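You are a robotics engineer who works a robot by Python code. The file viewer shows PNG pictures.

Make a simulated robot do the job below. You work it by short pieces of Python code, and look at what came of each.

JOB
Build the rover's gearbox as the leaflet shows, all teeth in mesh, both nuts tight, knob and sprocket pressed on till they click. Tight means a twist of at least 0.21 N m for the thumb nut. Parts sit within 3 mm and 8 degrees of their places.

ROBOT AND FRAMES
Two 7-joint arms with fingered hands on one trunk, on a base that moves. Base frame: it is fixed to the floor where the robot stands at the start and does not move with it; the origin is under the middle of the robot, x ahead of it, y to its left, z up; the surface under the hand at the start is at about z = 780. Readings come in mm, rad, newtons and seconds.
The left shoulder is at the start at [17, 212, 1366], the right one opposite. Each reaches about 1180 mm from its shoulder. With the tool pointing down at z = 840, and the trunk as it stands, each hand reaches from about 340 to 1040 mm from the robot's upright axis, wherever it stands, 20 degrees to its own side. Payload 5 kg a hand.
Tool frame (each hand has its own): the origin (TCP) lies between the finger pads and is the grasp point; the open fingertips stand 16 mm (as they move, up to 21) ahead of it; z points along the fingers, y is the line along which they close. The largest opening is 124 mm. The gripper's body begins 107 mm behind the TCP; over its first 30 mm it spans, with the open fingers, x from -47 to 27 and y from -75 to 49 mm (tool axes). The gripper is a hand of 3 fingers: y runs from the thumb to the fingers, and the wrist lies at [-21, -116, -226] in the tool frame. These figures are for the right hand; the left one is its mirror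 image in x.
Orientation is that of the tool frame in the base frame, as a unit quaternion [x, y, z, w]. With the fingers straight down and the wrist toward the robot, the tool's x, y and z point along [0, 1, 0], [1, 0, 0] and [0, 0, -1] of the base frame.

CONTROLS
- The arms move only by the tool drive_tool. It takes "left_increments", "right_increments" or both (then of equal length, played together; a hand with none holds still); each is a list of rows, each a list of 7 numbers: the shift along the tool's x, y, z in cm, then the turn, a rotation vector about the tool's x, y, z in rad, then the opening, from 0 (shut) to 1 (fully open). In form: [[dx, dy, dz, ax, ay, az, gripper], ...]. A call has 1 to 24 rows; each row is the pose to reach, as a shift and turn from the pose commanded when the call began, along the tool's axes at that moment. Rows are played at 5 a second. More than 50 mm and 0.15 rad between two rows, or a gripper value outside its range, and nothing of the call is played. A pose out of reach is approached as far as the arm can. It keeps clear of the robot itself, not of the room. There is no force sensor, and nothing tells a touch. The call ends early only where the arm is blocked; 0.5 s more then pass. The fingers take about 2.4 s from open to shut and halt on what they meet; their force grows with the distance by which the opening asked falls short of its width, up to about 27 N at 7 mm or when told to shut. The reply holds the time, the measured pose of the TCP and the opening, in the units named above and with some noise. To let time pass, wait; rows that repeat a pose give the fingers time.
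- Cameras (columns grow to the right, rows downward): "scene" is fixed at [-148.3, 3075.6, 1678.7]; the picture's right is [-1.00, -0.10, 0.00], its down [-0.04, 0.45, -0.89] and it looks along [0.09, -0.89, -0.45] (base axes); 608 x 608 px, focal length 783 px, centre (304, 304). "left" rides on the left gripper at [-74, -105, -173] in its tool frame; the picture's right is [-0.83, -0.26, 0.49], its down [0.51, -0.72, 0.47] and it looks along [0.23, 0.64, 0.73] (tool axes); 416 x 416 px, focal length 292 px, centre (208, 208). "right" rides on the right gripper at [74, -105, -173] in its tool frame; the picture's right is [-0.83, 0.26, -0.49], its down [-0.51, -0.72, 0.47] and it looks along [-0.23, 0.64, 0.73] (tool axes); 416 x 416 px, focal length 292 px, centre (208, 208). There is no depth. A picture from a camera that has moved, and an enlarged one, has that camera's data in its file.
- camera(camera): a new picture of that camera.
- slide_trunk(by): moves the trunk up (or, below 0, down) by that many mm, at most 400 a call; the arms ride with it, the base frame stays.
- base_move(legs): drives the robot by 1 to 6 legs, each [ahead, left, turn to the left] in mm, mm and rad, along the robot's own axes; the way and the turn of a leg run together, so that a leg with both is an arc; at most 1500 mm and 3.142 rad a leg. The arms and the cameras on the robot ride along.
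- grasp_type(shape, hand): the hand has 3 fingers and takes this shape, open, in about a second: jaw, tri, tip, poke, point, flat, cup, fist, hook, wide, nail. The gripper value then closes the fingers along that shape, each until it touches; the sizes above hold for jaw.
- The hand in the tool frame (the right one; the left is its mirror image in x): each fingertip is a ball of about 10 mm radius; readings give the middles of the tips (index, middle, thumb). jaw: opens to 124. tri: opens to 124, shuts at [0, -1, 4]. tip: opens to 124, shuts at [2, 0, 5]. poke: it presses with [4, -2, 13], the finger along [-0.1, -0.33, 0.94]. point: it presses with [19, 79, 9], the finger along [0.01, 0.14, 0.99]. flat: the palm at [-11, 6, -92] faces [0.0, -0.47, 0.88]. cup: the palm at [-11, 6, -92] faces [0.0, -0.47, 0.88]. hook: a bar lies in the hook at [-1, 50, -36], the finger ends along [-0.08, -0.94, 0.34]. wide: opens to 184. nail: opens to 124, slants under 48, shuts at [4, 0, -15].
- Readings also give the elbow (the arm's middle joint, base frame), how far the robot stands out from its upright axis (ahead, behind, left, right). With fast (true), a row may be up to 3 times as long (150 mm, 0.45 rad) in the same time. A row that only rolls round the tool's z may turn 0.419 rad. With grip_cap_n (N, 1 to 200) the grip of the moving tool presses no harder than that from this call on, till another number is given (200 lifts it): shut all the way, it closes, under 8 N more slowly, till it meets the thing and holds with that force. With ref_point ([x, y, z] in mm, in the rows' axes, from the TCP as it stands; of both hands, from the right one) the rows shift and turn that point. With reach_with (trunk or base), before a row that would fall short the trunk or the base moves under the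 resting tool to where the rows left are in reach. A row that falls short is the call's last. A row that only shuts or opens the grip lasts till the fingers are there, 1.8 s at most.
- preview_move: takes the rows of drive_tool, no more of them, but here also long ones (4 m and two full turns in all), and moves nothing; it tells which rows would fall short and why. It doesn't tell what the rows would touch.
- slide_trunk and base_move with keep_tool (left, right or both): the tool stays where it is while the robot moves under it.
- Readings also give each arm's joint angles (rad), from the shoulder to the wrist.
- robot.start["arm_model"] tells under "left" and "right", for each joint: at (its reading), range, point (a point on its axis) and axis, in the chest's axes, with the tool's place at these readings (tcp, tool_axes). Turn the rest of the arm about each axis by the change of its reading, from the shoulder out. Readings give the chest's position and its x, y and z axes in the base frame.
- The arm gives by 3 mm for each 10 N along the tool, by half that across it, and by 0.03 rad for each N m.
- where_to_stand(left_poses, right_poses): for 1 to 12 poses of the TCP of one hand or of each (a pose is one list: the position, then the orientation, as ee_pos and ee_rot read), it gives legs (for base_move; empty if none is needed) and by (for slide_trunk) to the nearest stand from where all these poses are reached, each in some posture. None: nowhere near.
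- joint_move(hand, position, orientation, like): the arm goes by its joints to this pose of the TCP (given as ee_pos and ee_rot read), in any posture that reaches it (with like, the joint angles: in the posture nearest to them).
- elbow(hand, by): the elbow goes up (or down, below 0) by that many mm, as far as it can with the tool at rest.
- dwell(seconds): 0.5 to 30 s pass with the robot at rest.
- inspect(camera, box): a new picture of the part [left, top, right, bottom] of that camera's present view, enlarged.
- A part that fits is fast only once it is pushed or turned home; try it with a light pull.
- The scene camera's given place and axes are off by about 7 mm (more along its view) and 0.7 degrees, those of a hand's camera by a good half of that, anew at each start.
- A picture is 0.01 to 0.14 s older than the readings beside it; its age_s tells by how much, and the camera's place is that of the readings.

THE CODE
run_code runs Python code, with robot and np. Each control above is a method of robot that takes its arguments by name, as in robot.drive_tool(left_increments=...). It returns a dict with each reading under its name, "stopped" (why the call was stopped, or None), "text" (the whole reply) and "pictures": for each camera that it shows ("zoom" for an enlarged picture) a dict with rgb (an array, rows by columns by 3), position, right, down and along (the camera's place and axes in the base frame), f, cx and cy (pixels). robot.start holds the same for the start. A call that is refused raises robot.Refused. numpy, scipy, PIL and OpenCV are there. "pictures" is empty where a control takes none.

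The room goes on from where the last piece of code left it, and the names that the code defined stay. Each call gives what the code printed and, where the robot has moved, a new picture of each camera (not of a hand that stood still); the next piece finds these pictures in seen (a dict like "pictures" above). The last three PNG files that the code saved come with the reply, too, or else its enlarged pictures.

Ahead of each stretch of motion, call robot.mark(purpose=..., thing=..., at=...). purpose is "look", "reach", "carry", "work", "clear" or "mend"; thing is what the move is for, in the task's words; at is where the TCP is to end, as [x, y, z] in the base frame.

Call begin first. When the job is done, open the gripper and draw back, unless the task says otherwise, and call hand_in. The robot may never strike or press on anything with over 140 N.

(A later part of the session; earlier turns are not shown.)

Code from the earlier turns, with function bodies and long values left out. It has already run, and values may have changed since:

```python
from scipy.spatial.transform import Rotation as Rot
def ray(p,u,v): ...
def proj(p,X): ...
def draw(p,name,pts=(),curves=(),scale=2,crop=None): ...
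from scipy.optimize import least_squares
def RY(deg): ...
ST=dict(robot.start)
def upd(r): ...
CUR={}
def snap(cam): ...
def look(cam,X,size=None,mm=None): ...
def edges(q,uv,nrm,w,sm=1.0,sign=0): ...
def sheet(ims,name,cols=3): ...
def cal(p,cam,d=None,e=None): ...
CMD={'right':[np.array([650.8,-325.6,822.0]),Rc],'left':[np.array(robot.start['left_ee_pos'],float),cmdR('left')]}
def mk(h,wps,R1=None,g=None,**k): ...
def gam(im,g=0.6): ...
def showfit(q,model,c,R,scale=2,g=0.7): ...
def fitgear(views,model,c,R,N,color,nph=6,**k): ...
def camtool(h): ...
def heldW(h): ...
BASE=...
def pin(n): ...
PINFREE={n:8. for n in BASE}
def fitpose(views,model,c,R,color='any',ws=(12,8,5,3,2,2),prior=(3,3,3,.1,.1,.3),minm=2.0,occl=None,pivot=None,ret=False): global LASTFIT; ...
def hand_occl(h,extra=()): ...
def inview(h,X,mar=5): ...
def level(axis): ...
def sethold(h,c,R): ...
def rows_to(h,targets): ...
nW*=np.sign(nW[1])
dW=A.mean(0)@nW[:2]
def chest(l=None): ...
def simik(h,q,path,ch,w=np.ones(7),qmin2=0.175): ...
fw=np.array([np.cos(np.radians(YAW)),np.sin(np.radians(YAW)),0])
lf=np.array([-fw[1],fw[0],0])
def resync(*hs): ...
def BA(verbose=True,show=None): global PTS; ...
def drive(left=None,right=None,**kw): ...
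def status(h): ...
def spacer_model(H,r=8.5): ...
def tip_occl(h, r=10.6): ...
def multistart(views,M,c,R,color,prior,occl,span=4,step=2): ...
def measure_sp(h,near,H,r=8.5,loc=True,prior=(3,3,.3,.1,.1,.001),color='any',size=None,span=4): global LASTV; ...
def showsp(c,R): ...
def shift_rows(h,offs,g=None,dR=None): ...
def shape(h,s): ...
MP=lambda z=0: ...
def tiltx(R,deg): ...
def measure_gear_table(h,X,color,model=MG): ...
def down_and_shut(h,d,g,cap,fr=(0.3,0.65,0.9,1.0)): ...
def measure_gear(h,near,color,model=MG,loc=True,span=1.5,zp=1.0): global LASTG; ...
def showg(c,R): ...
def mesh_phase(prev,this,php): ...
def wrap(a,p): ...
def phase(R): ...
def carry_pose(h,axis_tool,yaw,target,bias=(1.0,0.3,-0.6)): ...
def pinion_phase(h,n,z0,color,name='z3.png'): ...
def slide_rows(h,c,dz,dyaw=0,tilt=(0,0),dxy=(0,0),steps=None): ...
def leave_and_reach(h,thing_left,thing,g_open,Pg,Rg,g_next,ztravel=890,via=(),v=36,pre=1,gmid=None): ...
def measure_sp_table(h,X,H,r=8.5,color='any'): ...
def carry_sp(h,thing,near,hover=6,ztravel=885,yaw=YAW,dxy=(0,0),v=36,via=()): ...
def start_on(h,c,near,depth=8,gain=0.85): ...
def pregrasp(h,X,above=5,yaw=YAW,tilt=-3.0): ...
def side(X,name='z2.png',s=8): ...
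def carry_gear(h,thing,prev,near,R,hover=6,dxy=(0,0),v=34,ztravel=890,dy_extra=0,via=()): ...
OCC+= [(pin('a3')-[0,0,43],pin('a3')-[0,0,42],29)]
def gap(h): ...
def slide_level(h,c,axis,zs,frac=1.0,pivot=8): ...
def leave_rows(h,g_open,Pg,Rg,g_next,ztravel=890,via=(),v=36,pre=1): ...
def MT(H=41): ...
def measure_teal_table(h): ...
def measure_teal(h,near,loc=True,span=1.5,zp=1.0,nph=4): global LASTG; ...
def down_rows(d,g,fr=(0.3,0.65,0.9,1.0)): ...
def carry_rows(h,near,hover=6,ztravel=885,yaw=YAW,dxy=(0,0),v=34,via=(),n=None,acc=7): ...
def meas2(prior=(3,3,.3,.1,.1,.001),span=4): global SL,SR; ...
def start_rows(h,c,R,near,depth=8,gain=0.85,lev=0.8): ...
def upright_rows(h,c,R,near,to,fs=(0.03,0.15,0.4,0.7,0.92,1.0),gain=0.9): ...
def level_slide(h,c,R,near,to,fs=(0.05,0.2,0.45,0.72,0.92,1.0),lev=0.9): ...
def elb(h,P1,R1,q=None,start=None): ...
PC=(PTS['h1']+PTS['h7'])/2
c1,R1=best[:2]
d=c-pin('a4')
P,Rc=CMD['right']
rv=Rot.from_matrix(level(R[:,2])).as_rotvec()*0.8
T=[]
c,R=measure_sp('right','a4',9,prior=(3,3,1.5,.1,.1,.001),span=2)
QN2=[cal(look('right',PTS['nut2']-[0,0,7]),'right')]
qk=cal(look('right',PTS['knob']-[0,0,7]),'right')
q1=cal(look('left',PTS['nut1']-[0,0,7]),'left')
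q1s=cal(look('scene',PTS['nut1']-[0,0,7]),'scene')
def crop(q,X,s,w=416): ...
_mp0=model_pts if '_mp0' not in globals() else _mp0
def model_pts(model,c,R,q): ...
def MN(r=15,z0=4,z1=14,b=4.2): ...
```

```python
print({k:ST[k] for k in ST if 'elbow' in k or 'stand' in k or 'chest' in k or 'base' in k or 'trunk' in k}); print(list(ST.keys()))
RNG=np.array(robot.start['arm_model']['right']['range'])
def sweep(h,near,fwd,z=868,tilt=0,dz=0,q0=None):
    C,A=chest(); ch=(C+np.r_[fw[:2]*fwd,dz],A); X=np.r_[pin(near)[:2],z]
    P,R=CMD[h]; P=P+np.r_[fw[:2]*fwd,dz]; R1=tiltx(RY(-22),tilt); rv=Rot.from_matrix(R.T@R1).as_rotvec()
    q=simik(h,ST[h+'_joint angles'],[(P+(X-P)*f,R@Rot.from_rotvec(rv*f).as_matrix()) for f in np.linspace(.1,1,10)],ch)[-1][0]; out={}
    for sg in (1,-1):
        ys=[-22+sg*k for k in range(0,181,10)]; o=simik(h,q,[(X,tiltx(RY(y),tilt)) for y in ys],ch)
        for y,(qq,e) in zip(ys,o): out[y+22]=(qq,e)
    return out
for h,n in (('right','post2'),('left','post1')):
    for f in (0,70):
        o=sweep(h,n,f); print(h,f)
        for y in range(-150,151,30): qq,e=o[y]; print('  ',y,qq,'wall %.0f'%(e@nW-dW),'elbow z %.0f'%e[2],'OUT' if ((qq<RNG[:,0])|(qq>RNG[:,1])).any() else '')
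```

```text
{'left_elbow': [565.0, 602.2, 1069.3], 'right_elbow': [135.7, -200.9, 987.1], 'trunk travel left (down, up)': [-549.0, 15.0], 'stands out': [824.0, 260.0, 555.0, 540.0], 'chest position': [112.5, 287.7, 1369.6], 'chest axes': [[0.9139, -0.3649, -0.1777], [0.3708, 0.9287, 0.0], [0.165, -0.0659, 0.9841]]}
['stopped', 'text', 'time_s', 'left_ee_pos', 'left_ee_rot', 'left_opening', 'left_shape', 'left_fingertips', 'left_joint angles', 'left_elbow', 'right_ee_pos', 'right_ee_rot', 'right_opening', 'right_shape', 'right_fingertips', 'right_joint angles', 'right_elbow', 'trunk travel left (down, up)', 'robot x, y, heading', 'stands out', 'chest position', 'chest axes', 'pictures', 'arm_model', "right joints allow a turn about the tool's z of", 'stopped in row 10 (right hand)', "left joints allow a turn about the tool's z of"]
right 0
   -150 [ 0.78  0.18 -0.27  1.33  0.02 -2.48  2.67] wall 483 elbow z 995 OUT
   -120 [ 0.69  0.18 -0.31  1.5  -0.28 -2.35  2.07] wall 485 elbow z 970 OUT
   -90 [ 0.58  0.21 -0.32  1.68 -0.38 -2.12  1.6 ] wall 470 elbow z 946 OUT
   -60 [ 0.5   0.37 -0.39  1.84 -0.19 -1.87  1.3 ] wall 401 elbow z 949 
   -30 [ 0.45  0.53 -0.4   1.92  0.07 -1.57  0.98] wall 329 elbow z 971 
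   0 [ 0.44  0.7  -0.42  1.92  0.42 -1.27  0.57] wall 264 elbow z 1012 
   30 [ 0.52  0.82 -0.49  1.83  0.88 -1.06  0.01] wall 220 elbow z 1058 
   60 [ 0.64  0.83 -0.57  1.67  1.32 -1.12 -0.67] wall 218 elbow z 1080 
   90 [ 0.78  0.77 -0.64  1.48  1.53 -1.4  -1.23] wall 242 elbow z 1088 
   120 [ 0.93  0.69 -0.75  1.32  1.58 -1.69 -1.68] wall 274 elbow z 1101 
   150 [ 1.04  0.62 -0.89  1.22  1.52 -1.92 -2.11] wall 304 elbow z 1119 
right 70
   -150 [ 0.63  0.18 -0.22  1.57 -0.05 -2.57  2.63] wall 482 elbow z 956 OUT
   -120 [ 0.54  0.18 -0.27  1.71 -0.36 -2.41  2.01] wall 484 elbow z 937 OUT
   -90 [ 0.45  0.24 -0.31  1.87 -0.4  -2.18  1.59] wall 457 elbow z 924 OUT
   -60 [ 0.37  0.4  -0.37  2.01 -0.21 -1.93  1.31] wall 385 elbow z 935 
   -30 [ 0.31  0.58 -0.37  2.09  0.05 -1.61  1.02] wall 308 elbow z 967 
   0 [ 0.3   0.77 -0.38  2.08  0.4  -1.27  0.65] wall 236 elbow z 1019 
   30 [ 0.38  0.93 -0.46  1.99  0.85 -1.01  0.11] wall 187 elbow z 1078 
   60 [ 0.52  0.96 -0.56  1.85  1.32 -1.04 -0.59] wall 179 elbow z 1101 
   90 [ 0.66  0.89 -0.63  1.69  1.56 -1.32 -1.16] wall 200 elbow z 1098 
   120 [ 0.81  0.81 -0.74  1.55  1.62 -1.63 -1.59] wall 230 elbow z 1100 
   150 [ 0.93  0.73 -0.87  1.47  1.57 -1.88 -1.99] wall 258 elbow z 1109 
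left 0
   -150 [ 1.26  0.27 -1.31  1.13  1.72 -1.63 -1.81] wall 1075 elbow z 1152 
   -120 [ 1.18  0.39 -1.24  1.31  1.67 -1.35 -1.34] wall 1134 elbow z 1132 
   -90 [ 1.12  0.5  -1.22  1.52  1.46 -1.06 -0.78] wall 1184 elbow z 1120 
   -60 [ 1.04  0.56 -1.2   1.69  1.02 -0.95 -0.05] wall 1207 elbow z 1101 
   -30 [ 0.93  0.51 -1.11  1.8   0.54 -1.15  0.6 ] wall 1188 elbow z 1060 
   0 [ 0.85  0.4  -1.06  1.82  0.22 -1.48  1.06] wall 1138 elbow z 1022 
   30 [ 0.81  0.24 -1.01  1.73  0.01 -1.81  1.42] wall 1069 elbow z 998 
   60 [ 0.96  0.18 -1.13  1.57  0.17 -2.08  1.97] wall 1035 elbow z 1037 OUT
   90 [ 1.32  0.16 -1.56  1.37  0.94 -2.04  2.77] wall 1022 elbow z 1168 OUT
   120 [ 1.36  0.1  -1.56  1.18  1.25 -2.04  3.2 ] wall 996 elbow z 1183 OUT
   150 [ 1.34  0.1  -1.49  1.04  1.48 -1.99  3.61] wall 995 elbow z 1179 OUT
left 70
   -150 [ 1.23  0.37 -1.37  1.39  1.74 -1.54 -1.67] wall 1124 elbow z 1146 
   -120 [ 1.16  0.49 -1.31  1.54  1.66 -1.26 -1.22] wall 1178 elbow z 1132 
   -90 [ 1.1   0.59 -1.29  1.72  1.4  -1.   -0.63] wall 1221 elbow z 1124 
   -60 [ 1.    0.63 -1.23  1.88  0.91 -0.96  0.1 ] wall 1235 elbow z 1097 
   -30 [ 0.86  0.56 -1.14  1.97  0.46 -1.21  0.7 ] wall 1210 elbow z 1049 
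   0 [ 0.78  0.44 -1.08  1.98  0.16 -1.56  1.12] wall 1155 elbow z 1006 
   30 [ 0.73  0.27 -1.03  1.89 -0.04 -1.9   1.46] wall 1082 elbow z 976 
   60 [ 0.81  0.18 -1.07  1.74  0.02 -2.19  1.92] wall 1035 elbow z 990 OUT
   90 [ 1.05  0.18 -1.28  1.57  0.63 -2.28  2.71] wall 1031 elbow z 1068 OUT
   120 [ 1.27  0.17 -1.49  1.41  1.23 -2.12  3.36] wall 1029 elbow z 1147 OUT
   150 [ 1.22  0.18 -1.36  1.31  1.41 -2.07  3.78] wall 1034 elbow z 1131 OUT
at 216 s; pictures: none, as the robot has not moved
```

```python
drive(right=shift_rows('right',[[0,0,-2],[0,0,-5]])); 
PINFREE['a4']=57; OCC.append((np.r_[pin('a4')[:2],840],np.r_[pin('a4')[:2],845],9.5))
PTS['nut2']=np.array([967.2,-242.9,794.0]); Pg=np.r_[PTS['nut2'][:2]-50*fw[:2],850.]; Rg=RY(-15)
rr=leave_rows('right',0.2,Pg,Rg,0.6,ztravel=890,pre=2,v=38)
robot.mark(purpose='reach',thing='thumb nut (after letting go of the white spacer)',at=Pg.tolist())
drive(right=rr); status('right')
side(pin('a3')-[0,0,30],s=4)
snap('left'); 
ims=[]; QP=[]
for X in (PTS['h4']*0.5+PTS['h5']*0.5,PTS['h6'],PTS['h7'],PTS['h1']):
    q=cal(look('left',X,size=90),'left'); QP.append(q); ims.append(gam(draw(q,None,pts=[PTS[k] for k in ('h1','h2','h3','h4','h5','h6','h7','pcA','pcB')],scale=2),.9))
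sheet(ims,'z1.png',2)
```

```text
right t 220.7 P [ 922.6 -223.1  849.2] err [ 1.76  1.07 -0.8 ] yaw -15.11 z-axis [-1.2  1.6] open 74.3 tips [[0.0, 47.1, 4.8], [-12.5, -3.2, -57.0], [-0.3, -48.2, 4.3]] elbow-wall 465
at 221 s; pictures: scene, right, z2.png, z1.png
```

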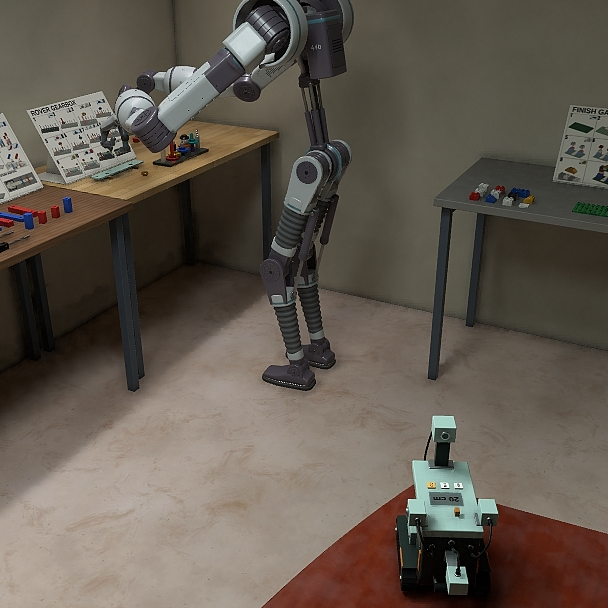

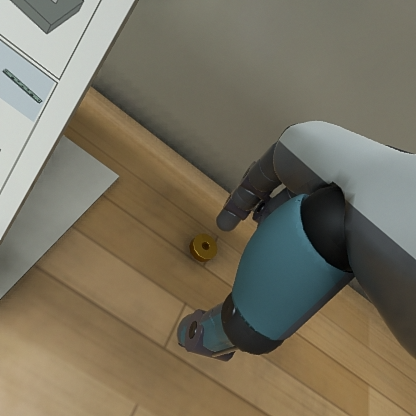

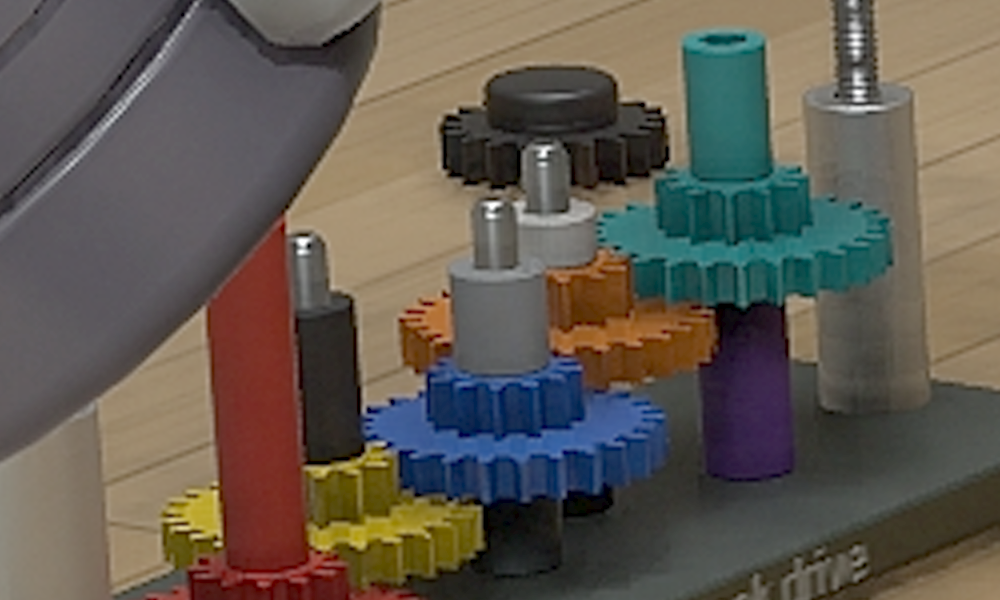

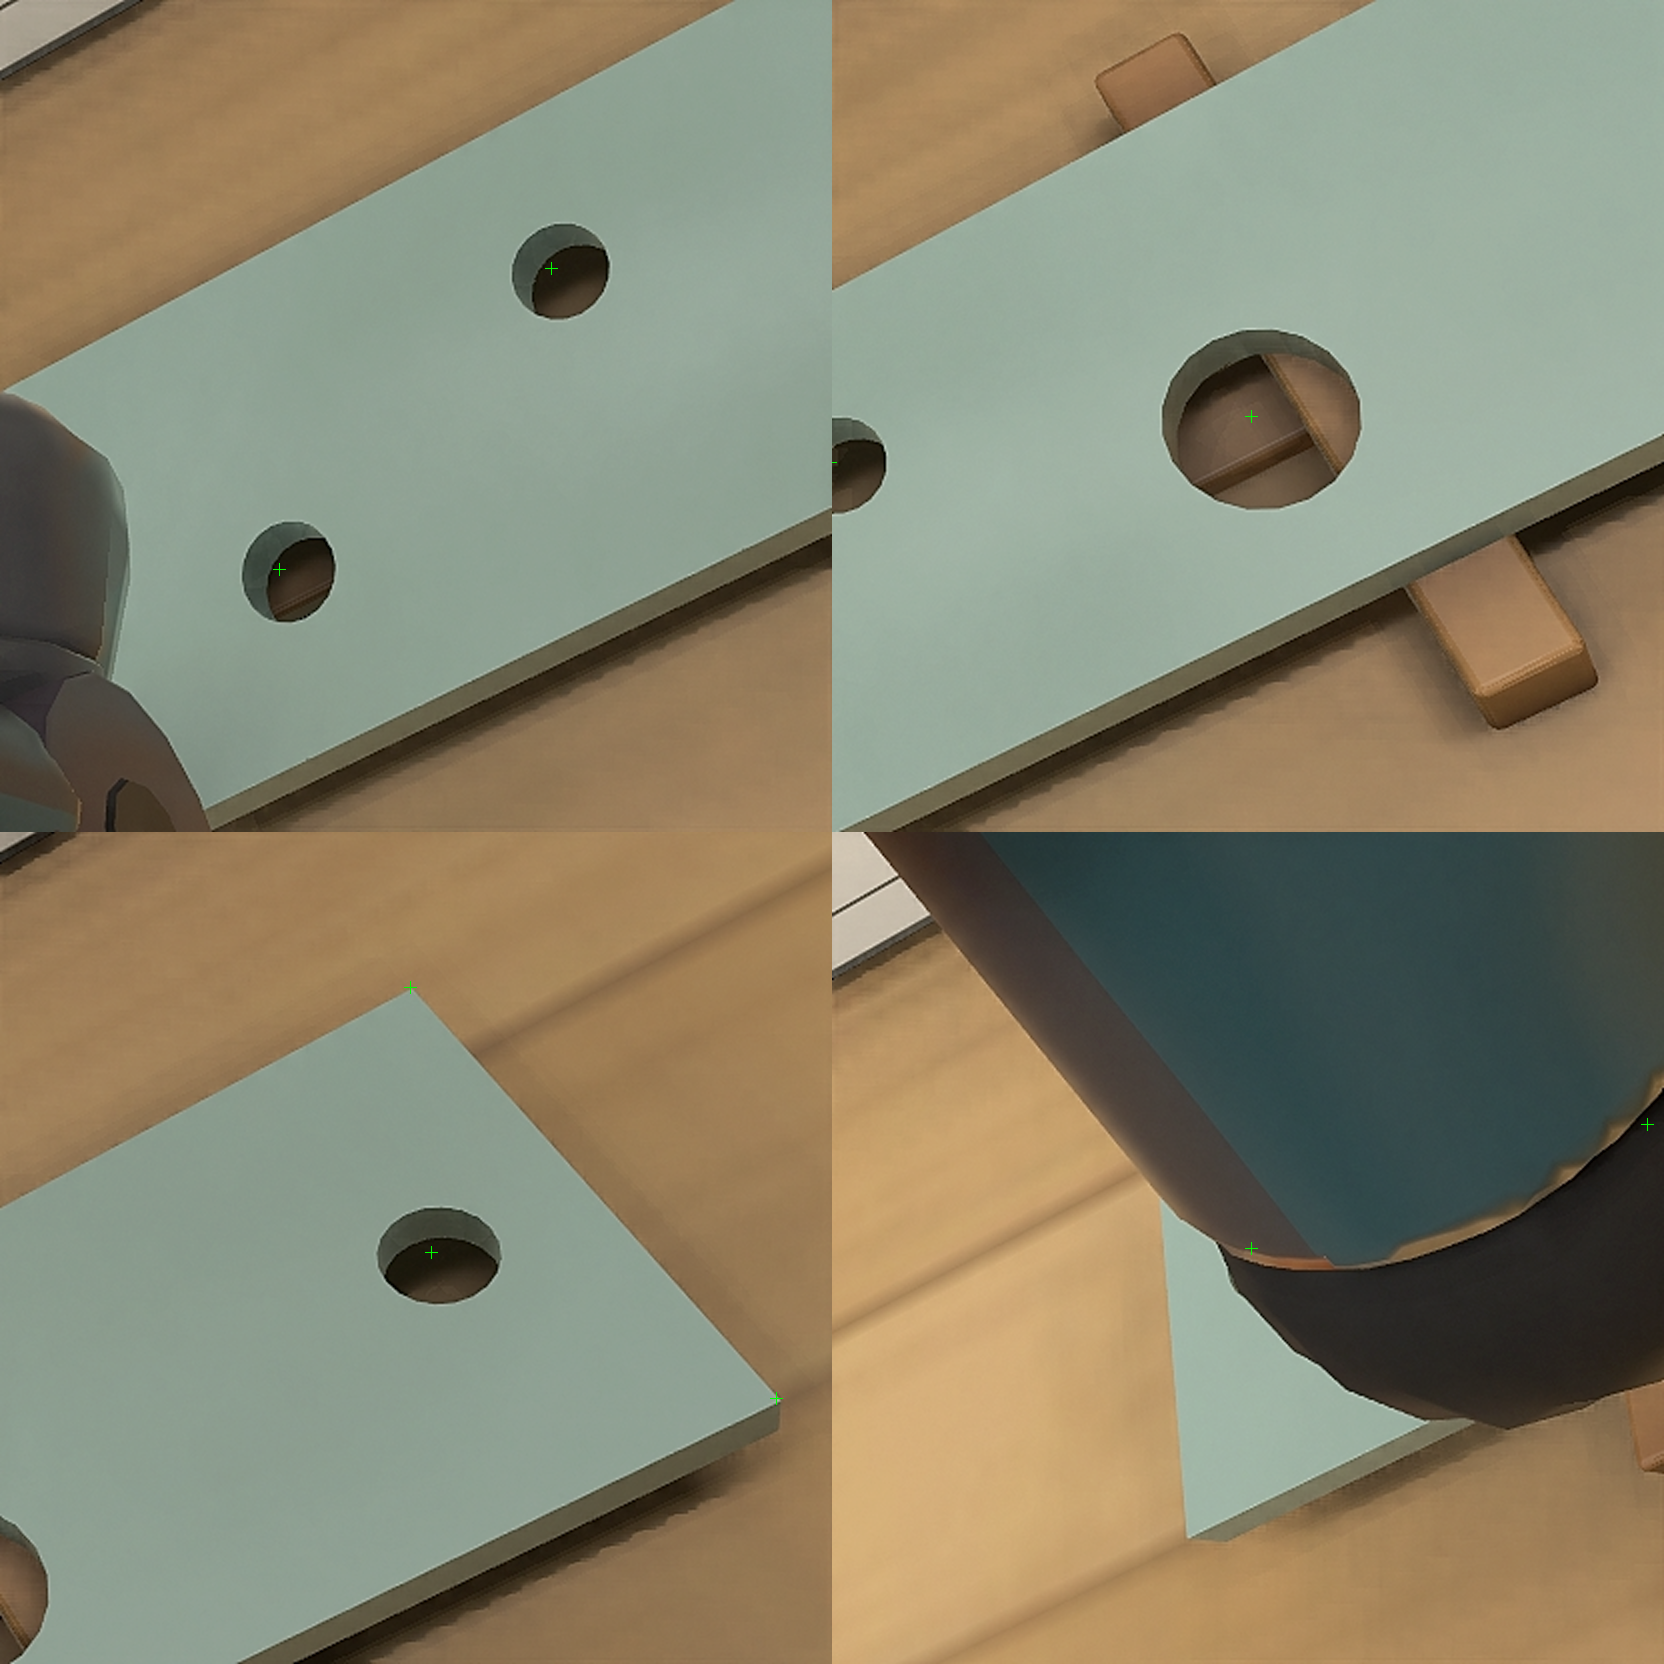

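```python
def onplane(q,u,v,z):
    o,d=ray(q,u,v); return o+d*(z-o[2])/d[2]
snap('right'); qr=cal(CUR['right'],'right')
for uv in ((90,91),(160,145),(225,196),(88,86),(230,190)): X=onplane(qr,*uv,780); print('back edge',X@fw,X@lf)
X=onplane(qr,118,177,780); print('leaflet foot',X@fw,X@lf)
def MPL(rs=4.75,rp=4.75,rb=8.75,w=23.8,e=13,T=6):
    M=[('bore',{'p':rp,'a':rs}[n[0]] if n not in('a1','a5') else rb,T,(b[0]-122.2,b[1])) for n,b in BASE.items()]
    L=122.2+e; M.append(('poly',[[-L,-w,T],[L,-w,T],[L,w,T],[-L,w,T],[-L,-w,T]],1.5)); return M
c0=np.r_[PC[:2],791.9]; R0p=Rot.from_euler('z',-112.2,degrees=True).as_matrix(); oc=hand_occl('left')
cp,Rp,n,m=fitpose(QP,MPL(),c0,R0p,'any',ws=(10,6,4,3,2),prior=(3,3,.5,.004,.004,.03),occl=oc); print(cp,np.degrees(Rot.from_matrix(Rp).as_euler('xyz')),n,m)
pts=[]
for q in QP:
    P,T,Nn=model_pts(MPL(),cp,Rp,q); W=cp+P@Rp.T; uv=proj(q,W); k=(uv.min(1)>12)&(uv.max(1)<404)&~oc(q,W)
    P,T,Nn,W,uv=P[k],T[k],Nn[k],W[k],uv[k]; t=proj(q,W+0.1*T@Rp.T)-uv; nr=np.c_[t[:,1],-t[:,0]]; nr/=np.linalg.norm(nr,axis=1)[:,None]
    e,mm=edges(q,uv,nr,9)
    for (u,v),mg,p0 in zip(e,mm,P):
        if mg>3: pts.append(np.r_[(Rp.T@(onplane(q,u,v,cp[2]+6)-cp))[:2],p0[:2]])
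pts=np.array(pts)
for nme,b in BASE.items():
    o=np.array([b[0]-122.2,b[1]]); k=np.linalg.norm(pts[:,2:]-o,axis=1)<9.5
    if k.sum()>15:
        s=least_squares(lambda x:np.linalg.norm(pts[k,:2]-x[:2],axis=1)-x[2],np.r_[o,5],loss='cauchy',f_scale=.1); print(nme,s.x[:2]-o,s.x[2],k.sum())
for nme,k,i in (('far',pts[:,3]>23.7,1),('near',pts[:,3]<-23.7,1),('end2',pts[:,2]>135.1,0),('end1',pts[:,2]<-135.1,0)): print(nme,np.median(pts[k,i]),k.sum())
```

```text
back edge 1077.0210143929612 334.41514933239284
back edge 1076.8861229514082 237.79380594878361
back edge 1075.5566105429891 139.55034623997398
back edge 1081.4801185872848 340.3892834318741
back edge 1089.6033382976564 137.40431444244885
leaflet foot 1003.389754592265 246.6595660863871
[857.11 138.64 791.15] [   0.64    0.02 -112.17] 483 542
post1 [-0.04  0.11] 4.550568649272464 28
a3 [0.12 0.02] 4.765080828481713 46
a4 [0.08 0.1 ] 4.764600190289034 63
a5 [ 0.03 -0.02] 8.435294101856625 87
post2 [-0.06  0.01] 4.661355499290894 46
far 23.987308713030984 110
near -23.937211156364754 139
end2 135.10084822055612 32
end1 -135.14861711475905 26
at 221 s; pictures: none, as the robot has not moved
```

```python
MPLATE=MPL(4.75,4.7,8.45,24,12.95)
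robot.mark(purpose='reach',thing='cover plate',at=[float(PC[0]),float(PC[1]),797.])
r=upd(robot.base_move(legs=[[50,0,0]],keep_tool='both')); print(r['text'][:300])
shape('left','tri'); shape('right','tri'); resync('left','right'); print(ST['robot x, y, heading'])
```

```text
time_s: 222.8
left_ee_pos: [857.2, 140.3, 860.6]
left_ee_rot: [0.83, 0.557, 0.0, 0.0]
left_opening: 36.4
left_shape: nail
left_fingertips: [[-4.4, 28.3, -13.4], [13.6, -4.3, -57.3], [-3.0, -28.2, -16.4]]
left_joint angles: [0.836, 0.66, -0.953, 1.798, 0.396, -1.26, 0.925]
left_elbow: [593.3, 613.9, 
left t 223.7 P [856.8 140.3 861.1] err [-0.69  1.36 -0.9 ] yaw -22.27 z-axis [0. 0.] open 119.8 tips [[-12.2, 67.8, 5.2], [13.1, 65.8, 5.5], [-0.8, -70.5, 3.8]] elbow-wall 425
right t 224.6 P [ 921.5 -223.1  849.5] err [ 0.66  1.07 -0.5 ] yaw -15.11 z-axis [-1.2  1.6] open 115.3 tips [[11.8, 70.2, 3.7], [-12.7, 65.8, 5.3], [-0.1, -72.4, 1.9]] elbow-wall 425
left t 224.6 P [856.9 140.3 861.1] err [0. 0. 0.] yaw -22.27 z-axis [0. 0.] open 118.5 tips [[-12.2, 70.4, 4.1], [11.9, 72.0, 5.1], [-0.8, -72.1, 2.5]] elbow-wall 425
right t 224.6 P [ 921.5 -223.1  849.5] err [0. 0. 0.] yaw -15.11 z-axis [-1.2  1.6] open 115.3 tips [[11.8, 70.2, 3.7], [-12.7, 65.8, 5.3], [-0.1, -72.4, 1.9]] elbow-wall 425
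[159.1, 266.7, -0.378]
at 225 s; pictures: scene, right, left
```

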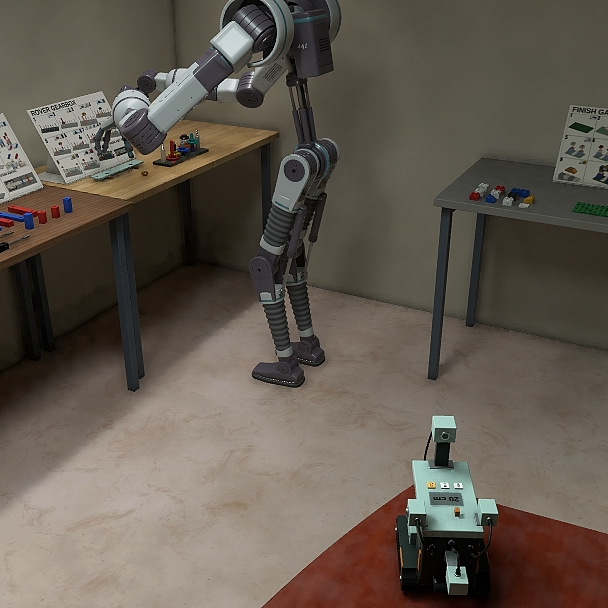

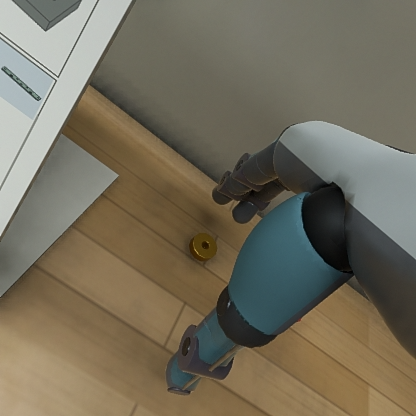

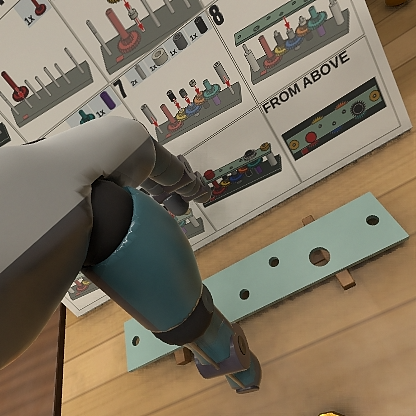

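```python
RgL=RY(-22.2); PgL=np.r_[cp[:2],799.3]+RgL@np.array([0,1.0,0])
rl=mk('left',[PgL],RgL,0.5,n=9,acc=4,v=12,gs=(0,0.45))
RgR=RY(-15); PgR=np.r_[PTS['nut2'][:2],812.]-RgR@np.array([0,1.0,0]); P=CMD['right'][0]
rr=mk('right',[np.r_[PgR[:2]-6*fw[:2],838],PgR],RgR,0.33,n=9,acc=4,v=14,rad=25,gs=(0,0.6))
drive(left=rl,right=rr,grip_cap_n=18); status('left'); status('right')
def measure_plate(h,c,R,prior=(3,3,3,.03,.03,.03),extra=(),show=True,ws=(14,9,5,3,2),name='z1.png'):
    oc=hand_occl(h,extra); Xs=[c+R@np.array(x) for x in ([20,0,6],[72,-5,6],[122,0,6],[-122,0,6],[-72,-7,6])]
    V=[cal(look(h,X,mm=70),h) for X in Xs if inview(h,X) and not oc(cal(CUR[h],h),np.array([X,X+R@[8,-18,0],X+R@[-8,-18,0]])).all()]
    c,R,n,m=fitpose(V,MPLATE,c,R,'any',ws=ws,prior=prior,occl=oc)
    print('plate',c,'rpy',np.degrees(Rot.from_matrix(R).as_euler('xyz')),n,m)
    if show: sheet([showfit(q,MPLATE,c,R,2,.9) for q in V[:4]],name,2)
    return c,R
snap('left'); c,R=measure_plate('left',cp,Rp); P,Rt=camtool('left'); print('plate mid-plane centre in tool',Rt.T@(c+[0,0,3]-P))
side(PC,s=6)
```

```text
left t 226.9 P [858.5 139.4 799.3] err [0.47 1.13 0.  ] yaw -22.27 z-axis [0. 0.] open 61.5 tips [[-12.5, 39.1, 4.5], [13.0, 39.4, 4.9], [0.1, -41.8, 2.8]] elbow-wall 471
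right t 226.9 P [ 966.3 -242.7  811.3] err [ 0.07 -0.06 -0.7 ] yaw -15.21 z-axis [-0.8  4.4] open 43.3 tips [[11.8, 29.4, 4.6], [-12.3, 28.9, 5.6], [0.1, -33.7, 2.8]] elbow-wall 471
plate [857.35 138.21 791.87] rpy [   0.06    0.16 -112.17] 584 584
plate mid-plane centre in tool [-1.54 -0.61  4.43]
at 227 s; pictures: scene, right, left, z1.png, z2.png
```

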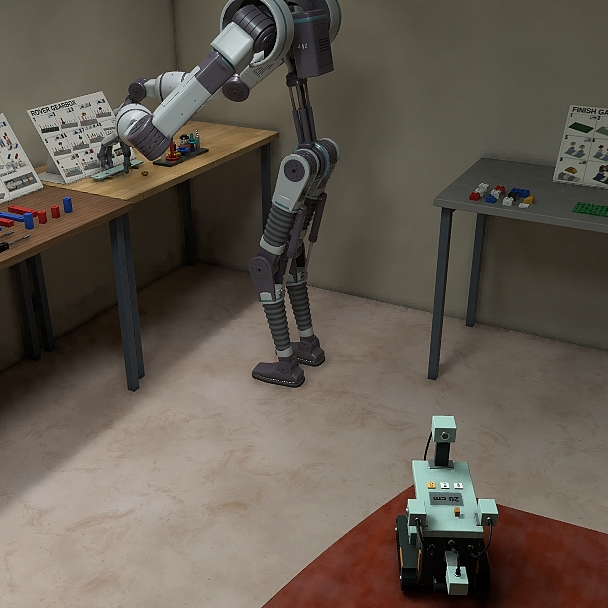

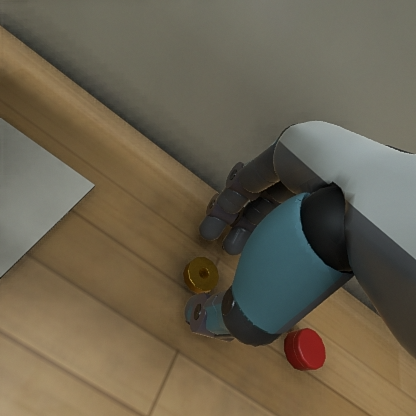

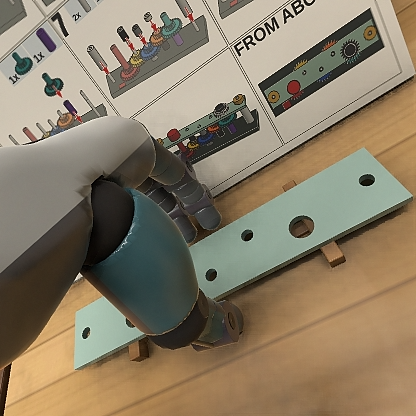

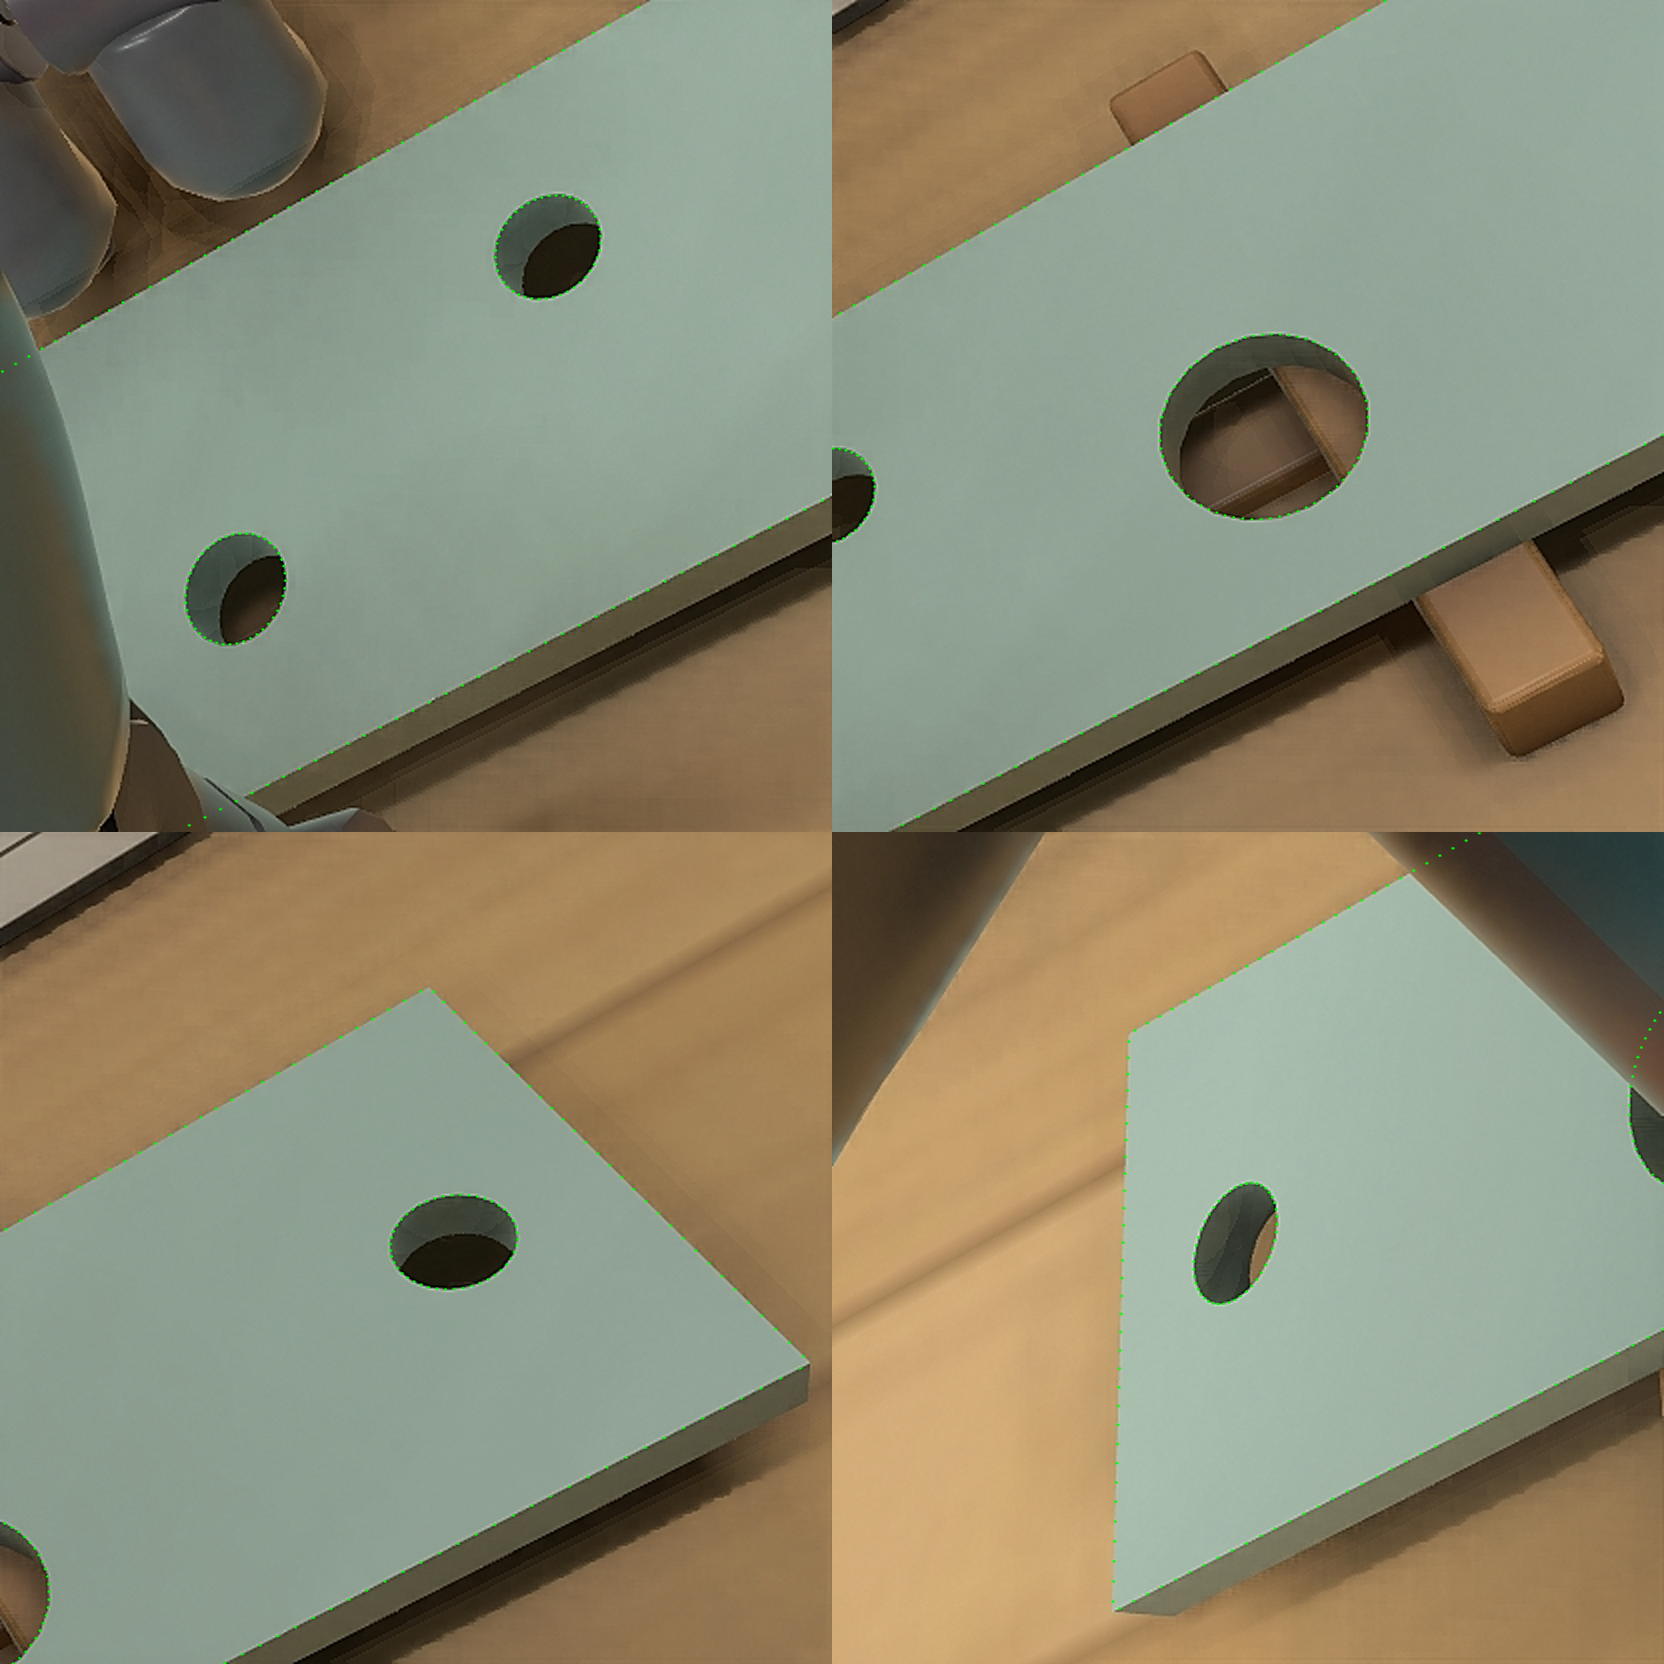

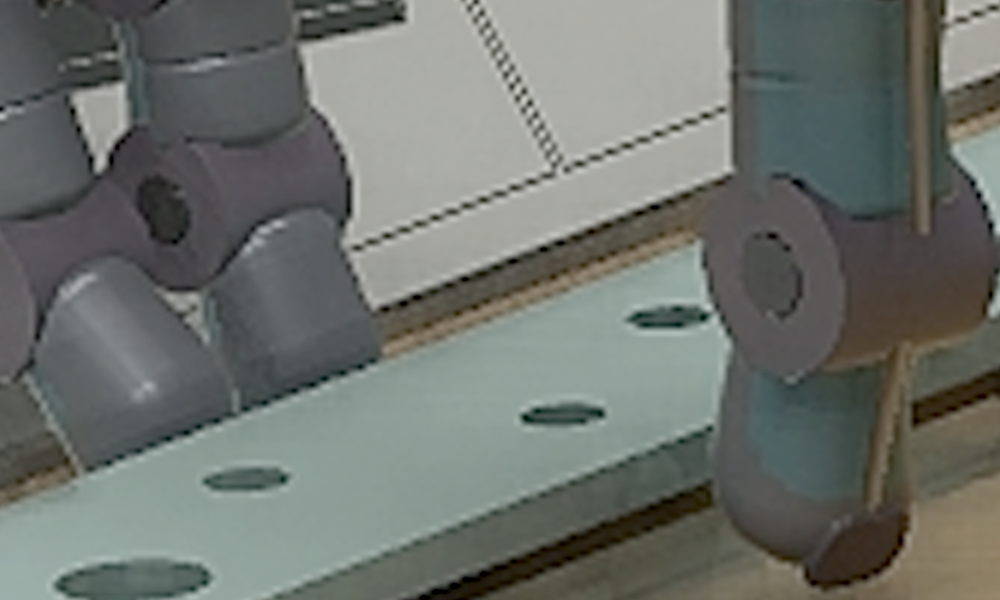

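```python
drive(left=[[-0.12,0.0,0.07,0,0,0,0.44],[-0.12,0.0,0.07,0,0,0,0.0]],grip_cap_n=20); status('left')
snap('left'); c,R=measure_plate('left',c,R,show=False); sethold('left',c,R)
robot.mark(purpose='carry',thing='cover plate',at=[657.4,-97.6,857.])
drive(left=shift_rows('left',[[0,0,3],[0,0,9],[0,0,18]])); status('left')
snap('left'); c,R=measure_plate('left',*heldW('left')); sethold('left',c,R); side(PC,s=4)
```

```text
left t 228.6 P [857.8 136.9 799.4] err [ 0.22 -0.25  0.8 ] yaw -22.27 z-axis [0. 0.] open 44.2 tips [[-12.6, 29.8, 4.4], [12.2, 31.2, 4.3], [0.3, -32.1, 2.4]] elbow-wall 471
plate [858.19 138.75 791.68] rpy [  -0.24    0.15 -112.07] 592 592
in tool [ 1.86 -0.34  7.72] [  -2.66    4.16 -999.99]
left t 229.6 P [857.4 137.  815.6] err [-0.18 -0.15 -1.  ] yaw -22.27 z-axis [0. 0.] open 43.5 tips [[-13.7, 29.4, 5.0], [12.2, 31.2, 4.3], [0.3, -32.1, 2.4]] elbow-wall 474
plate [856.91 136.06 808.85] rpy [  -0.14    0.64 -112.47] 599 599
in tool [-1.05 -0.1   6.75] [ -11.21    2.49 -999.93]
at 230 s; pictures: scene, left, z1.png, z2.png
```

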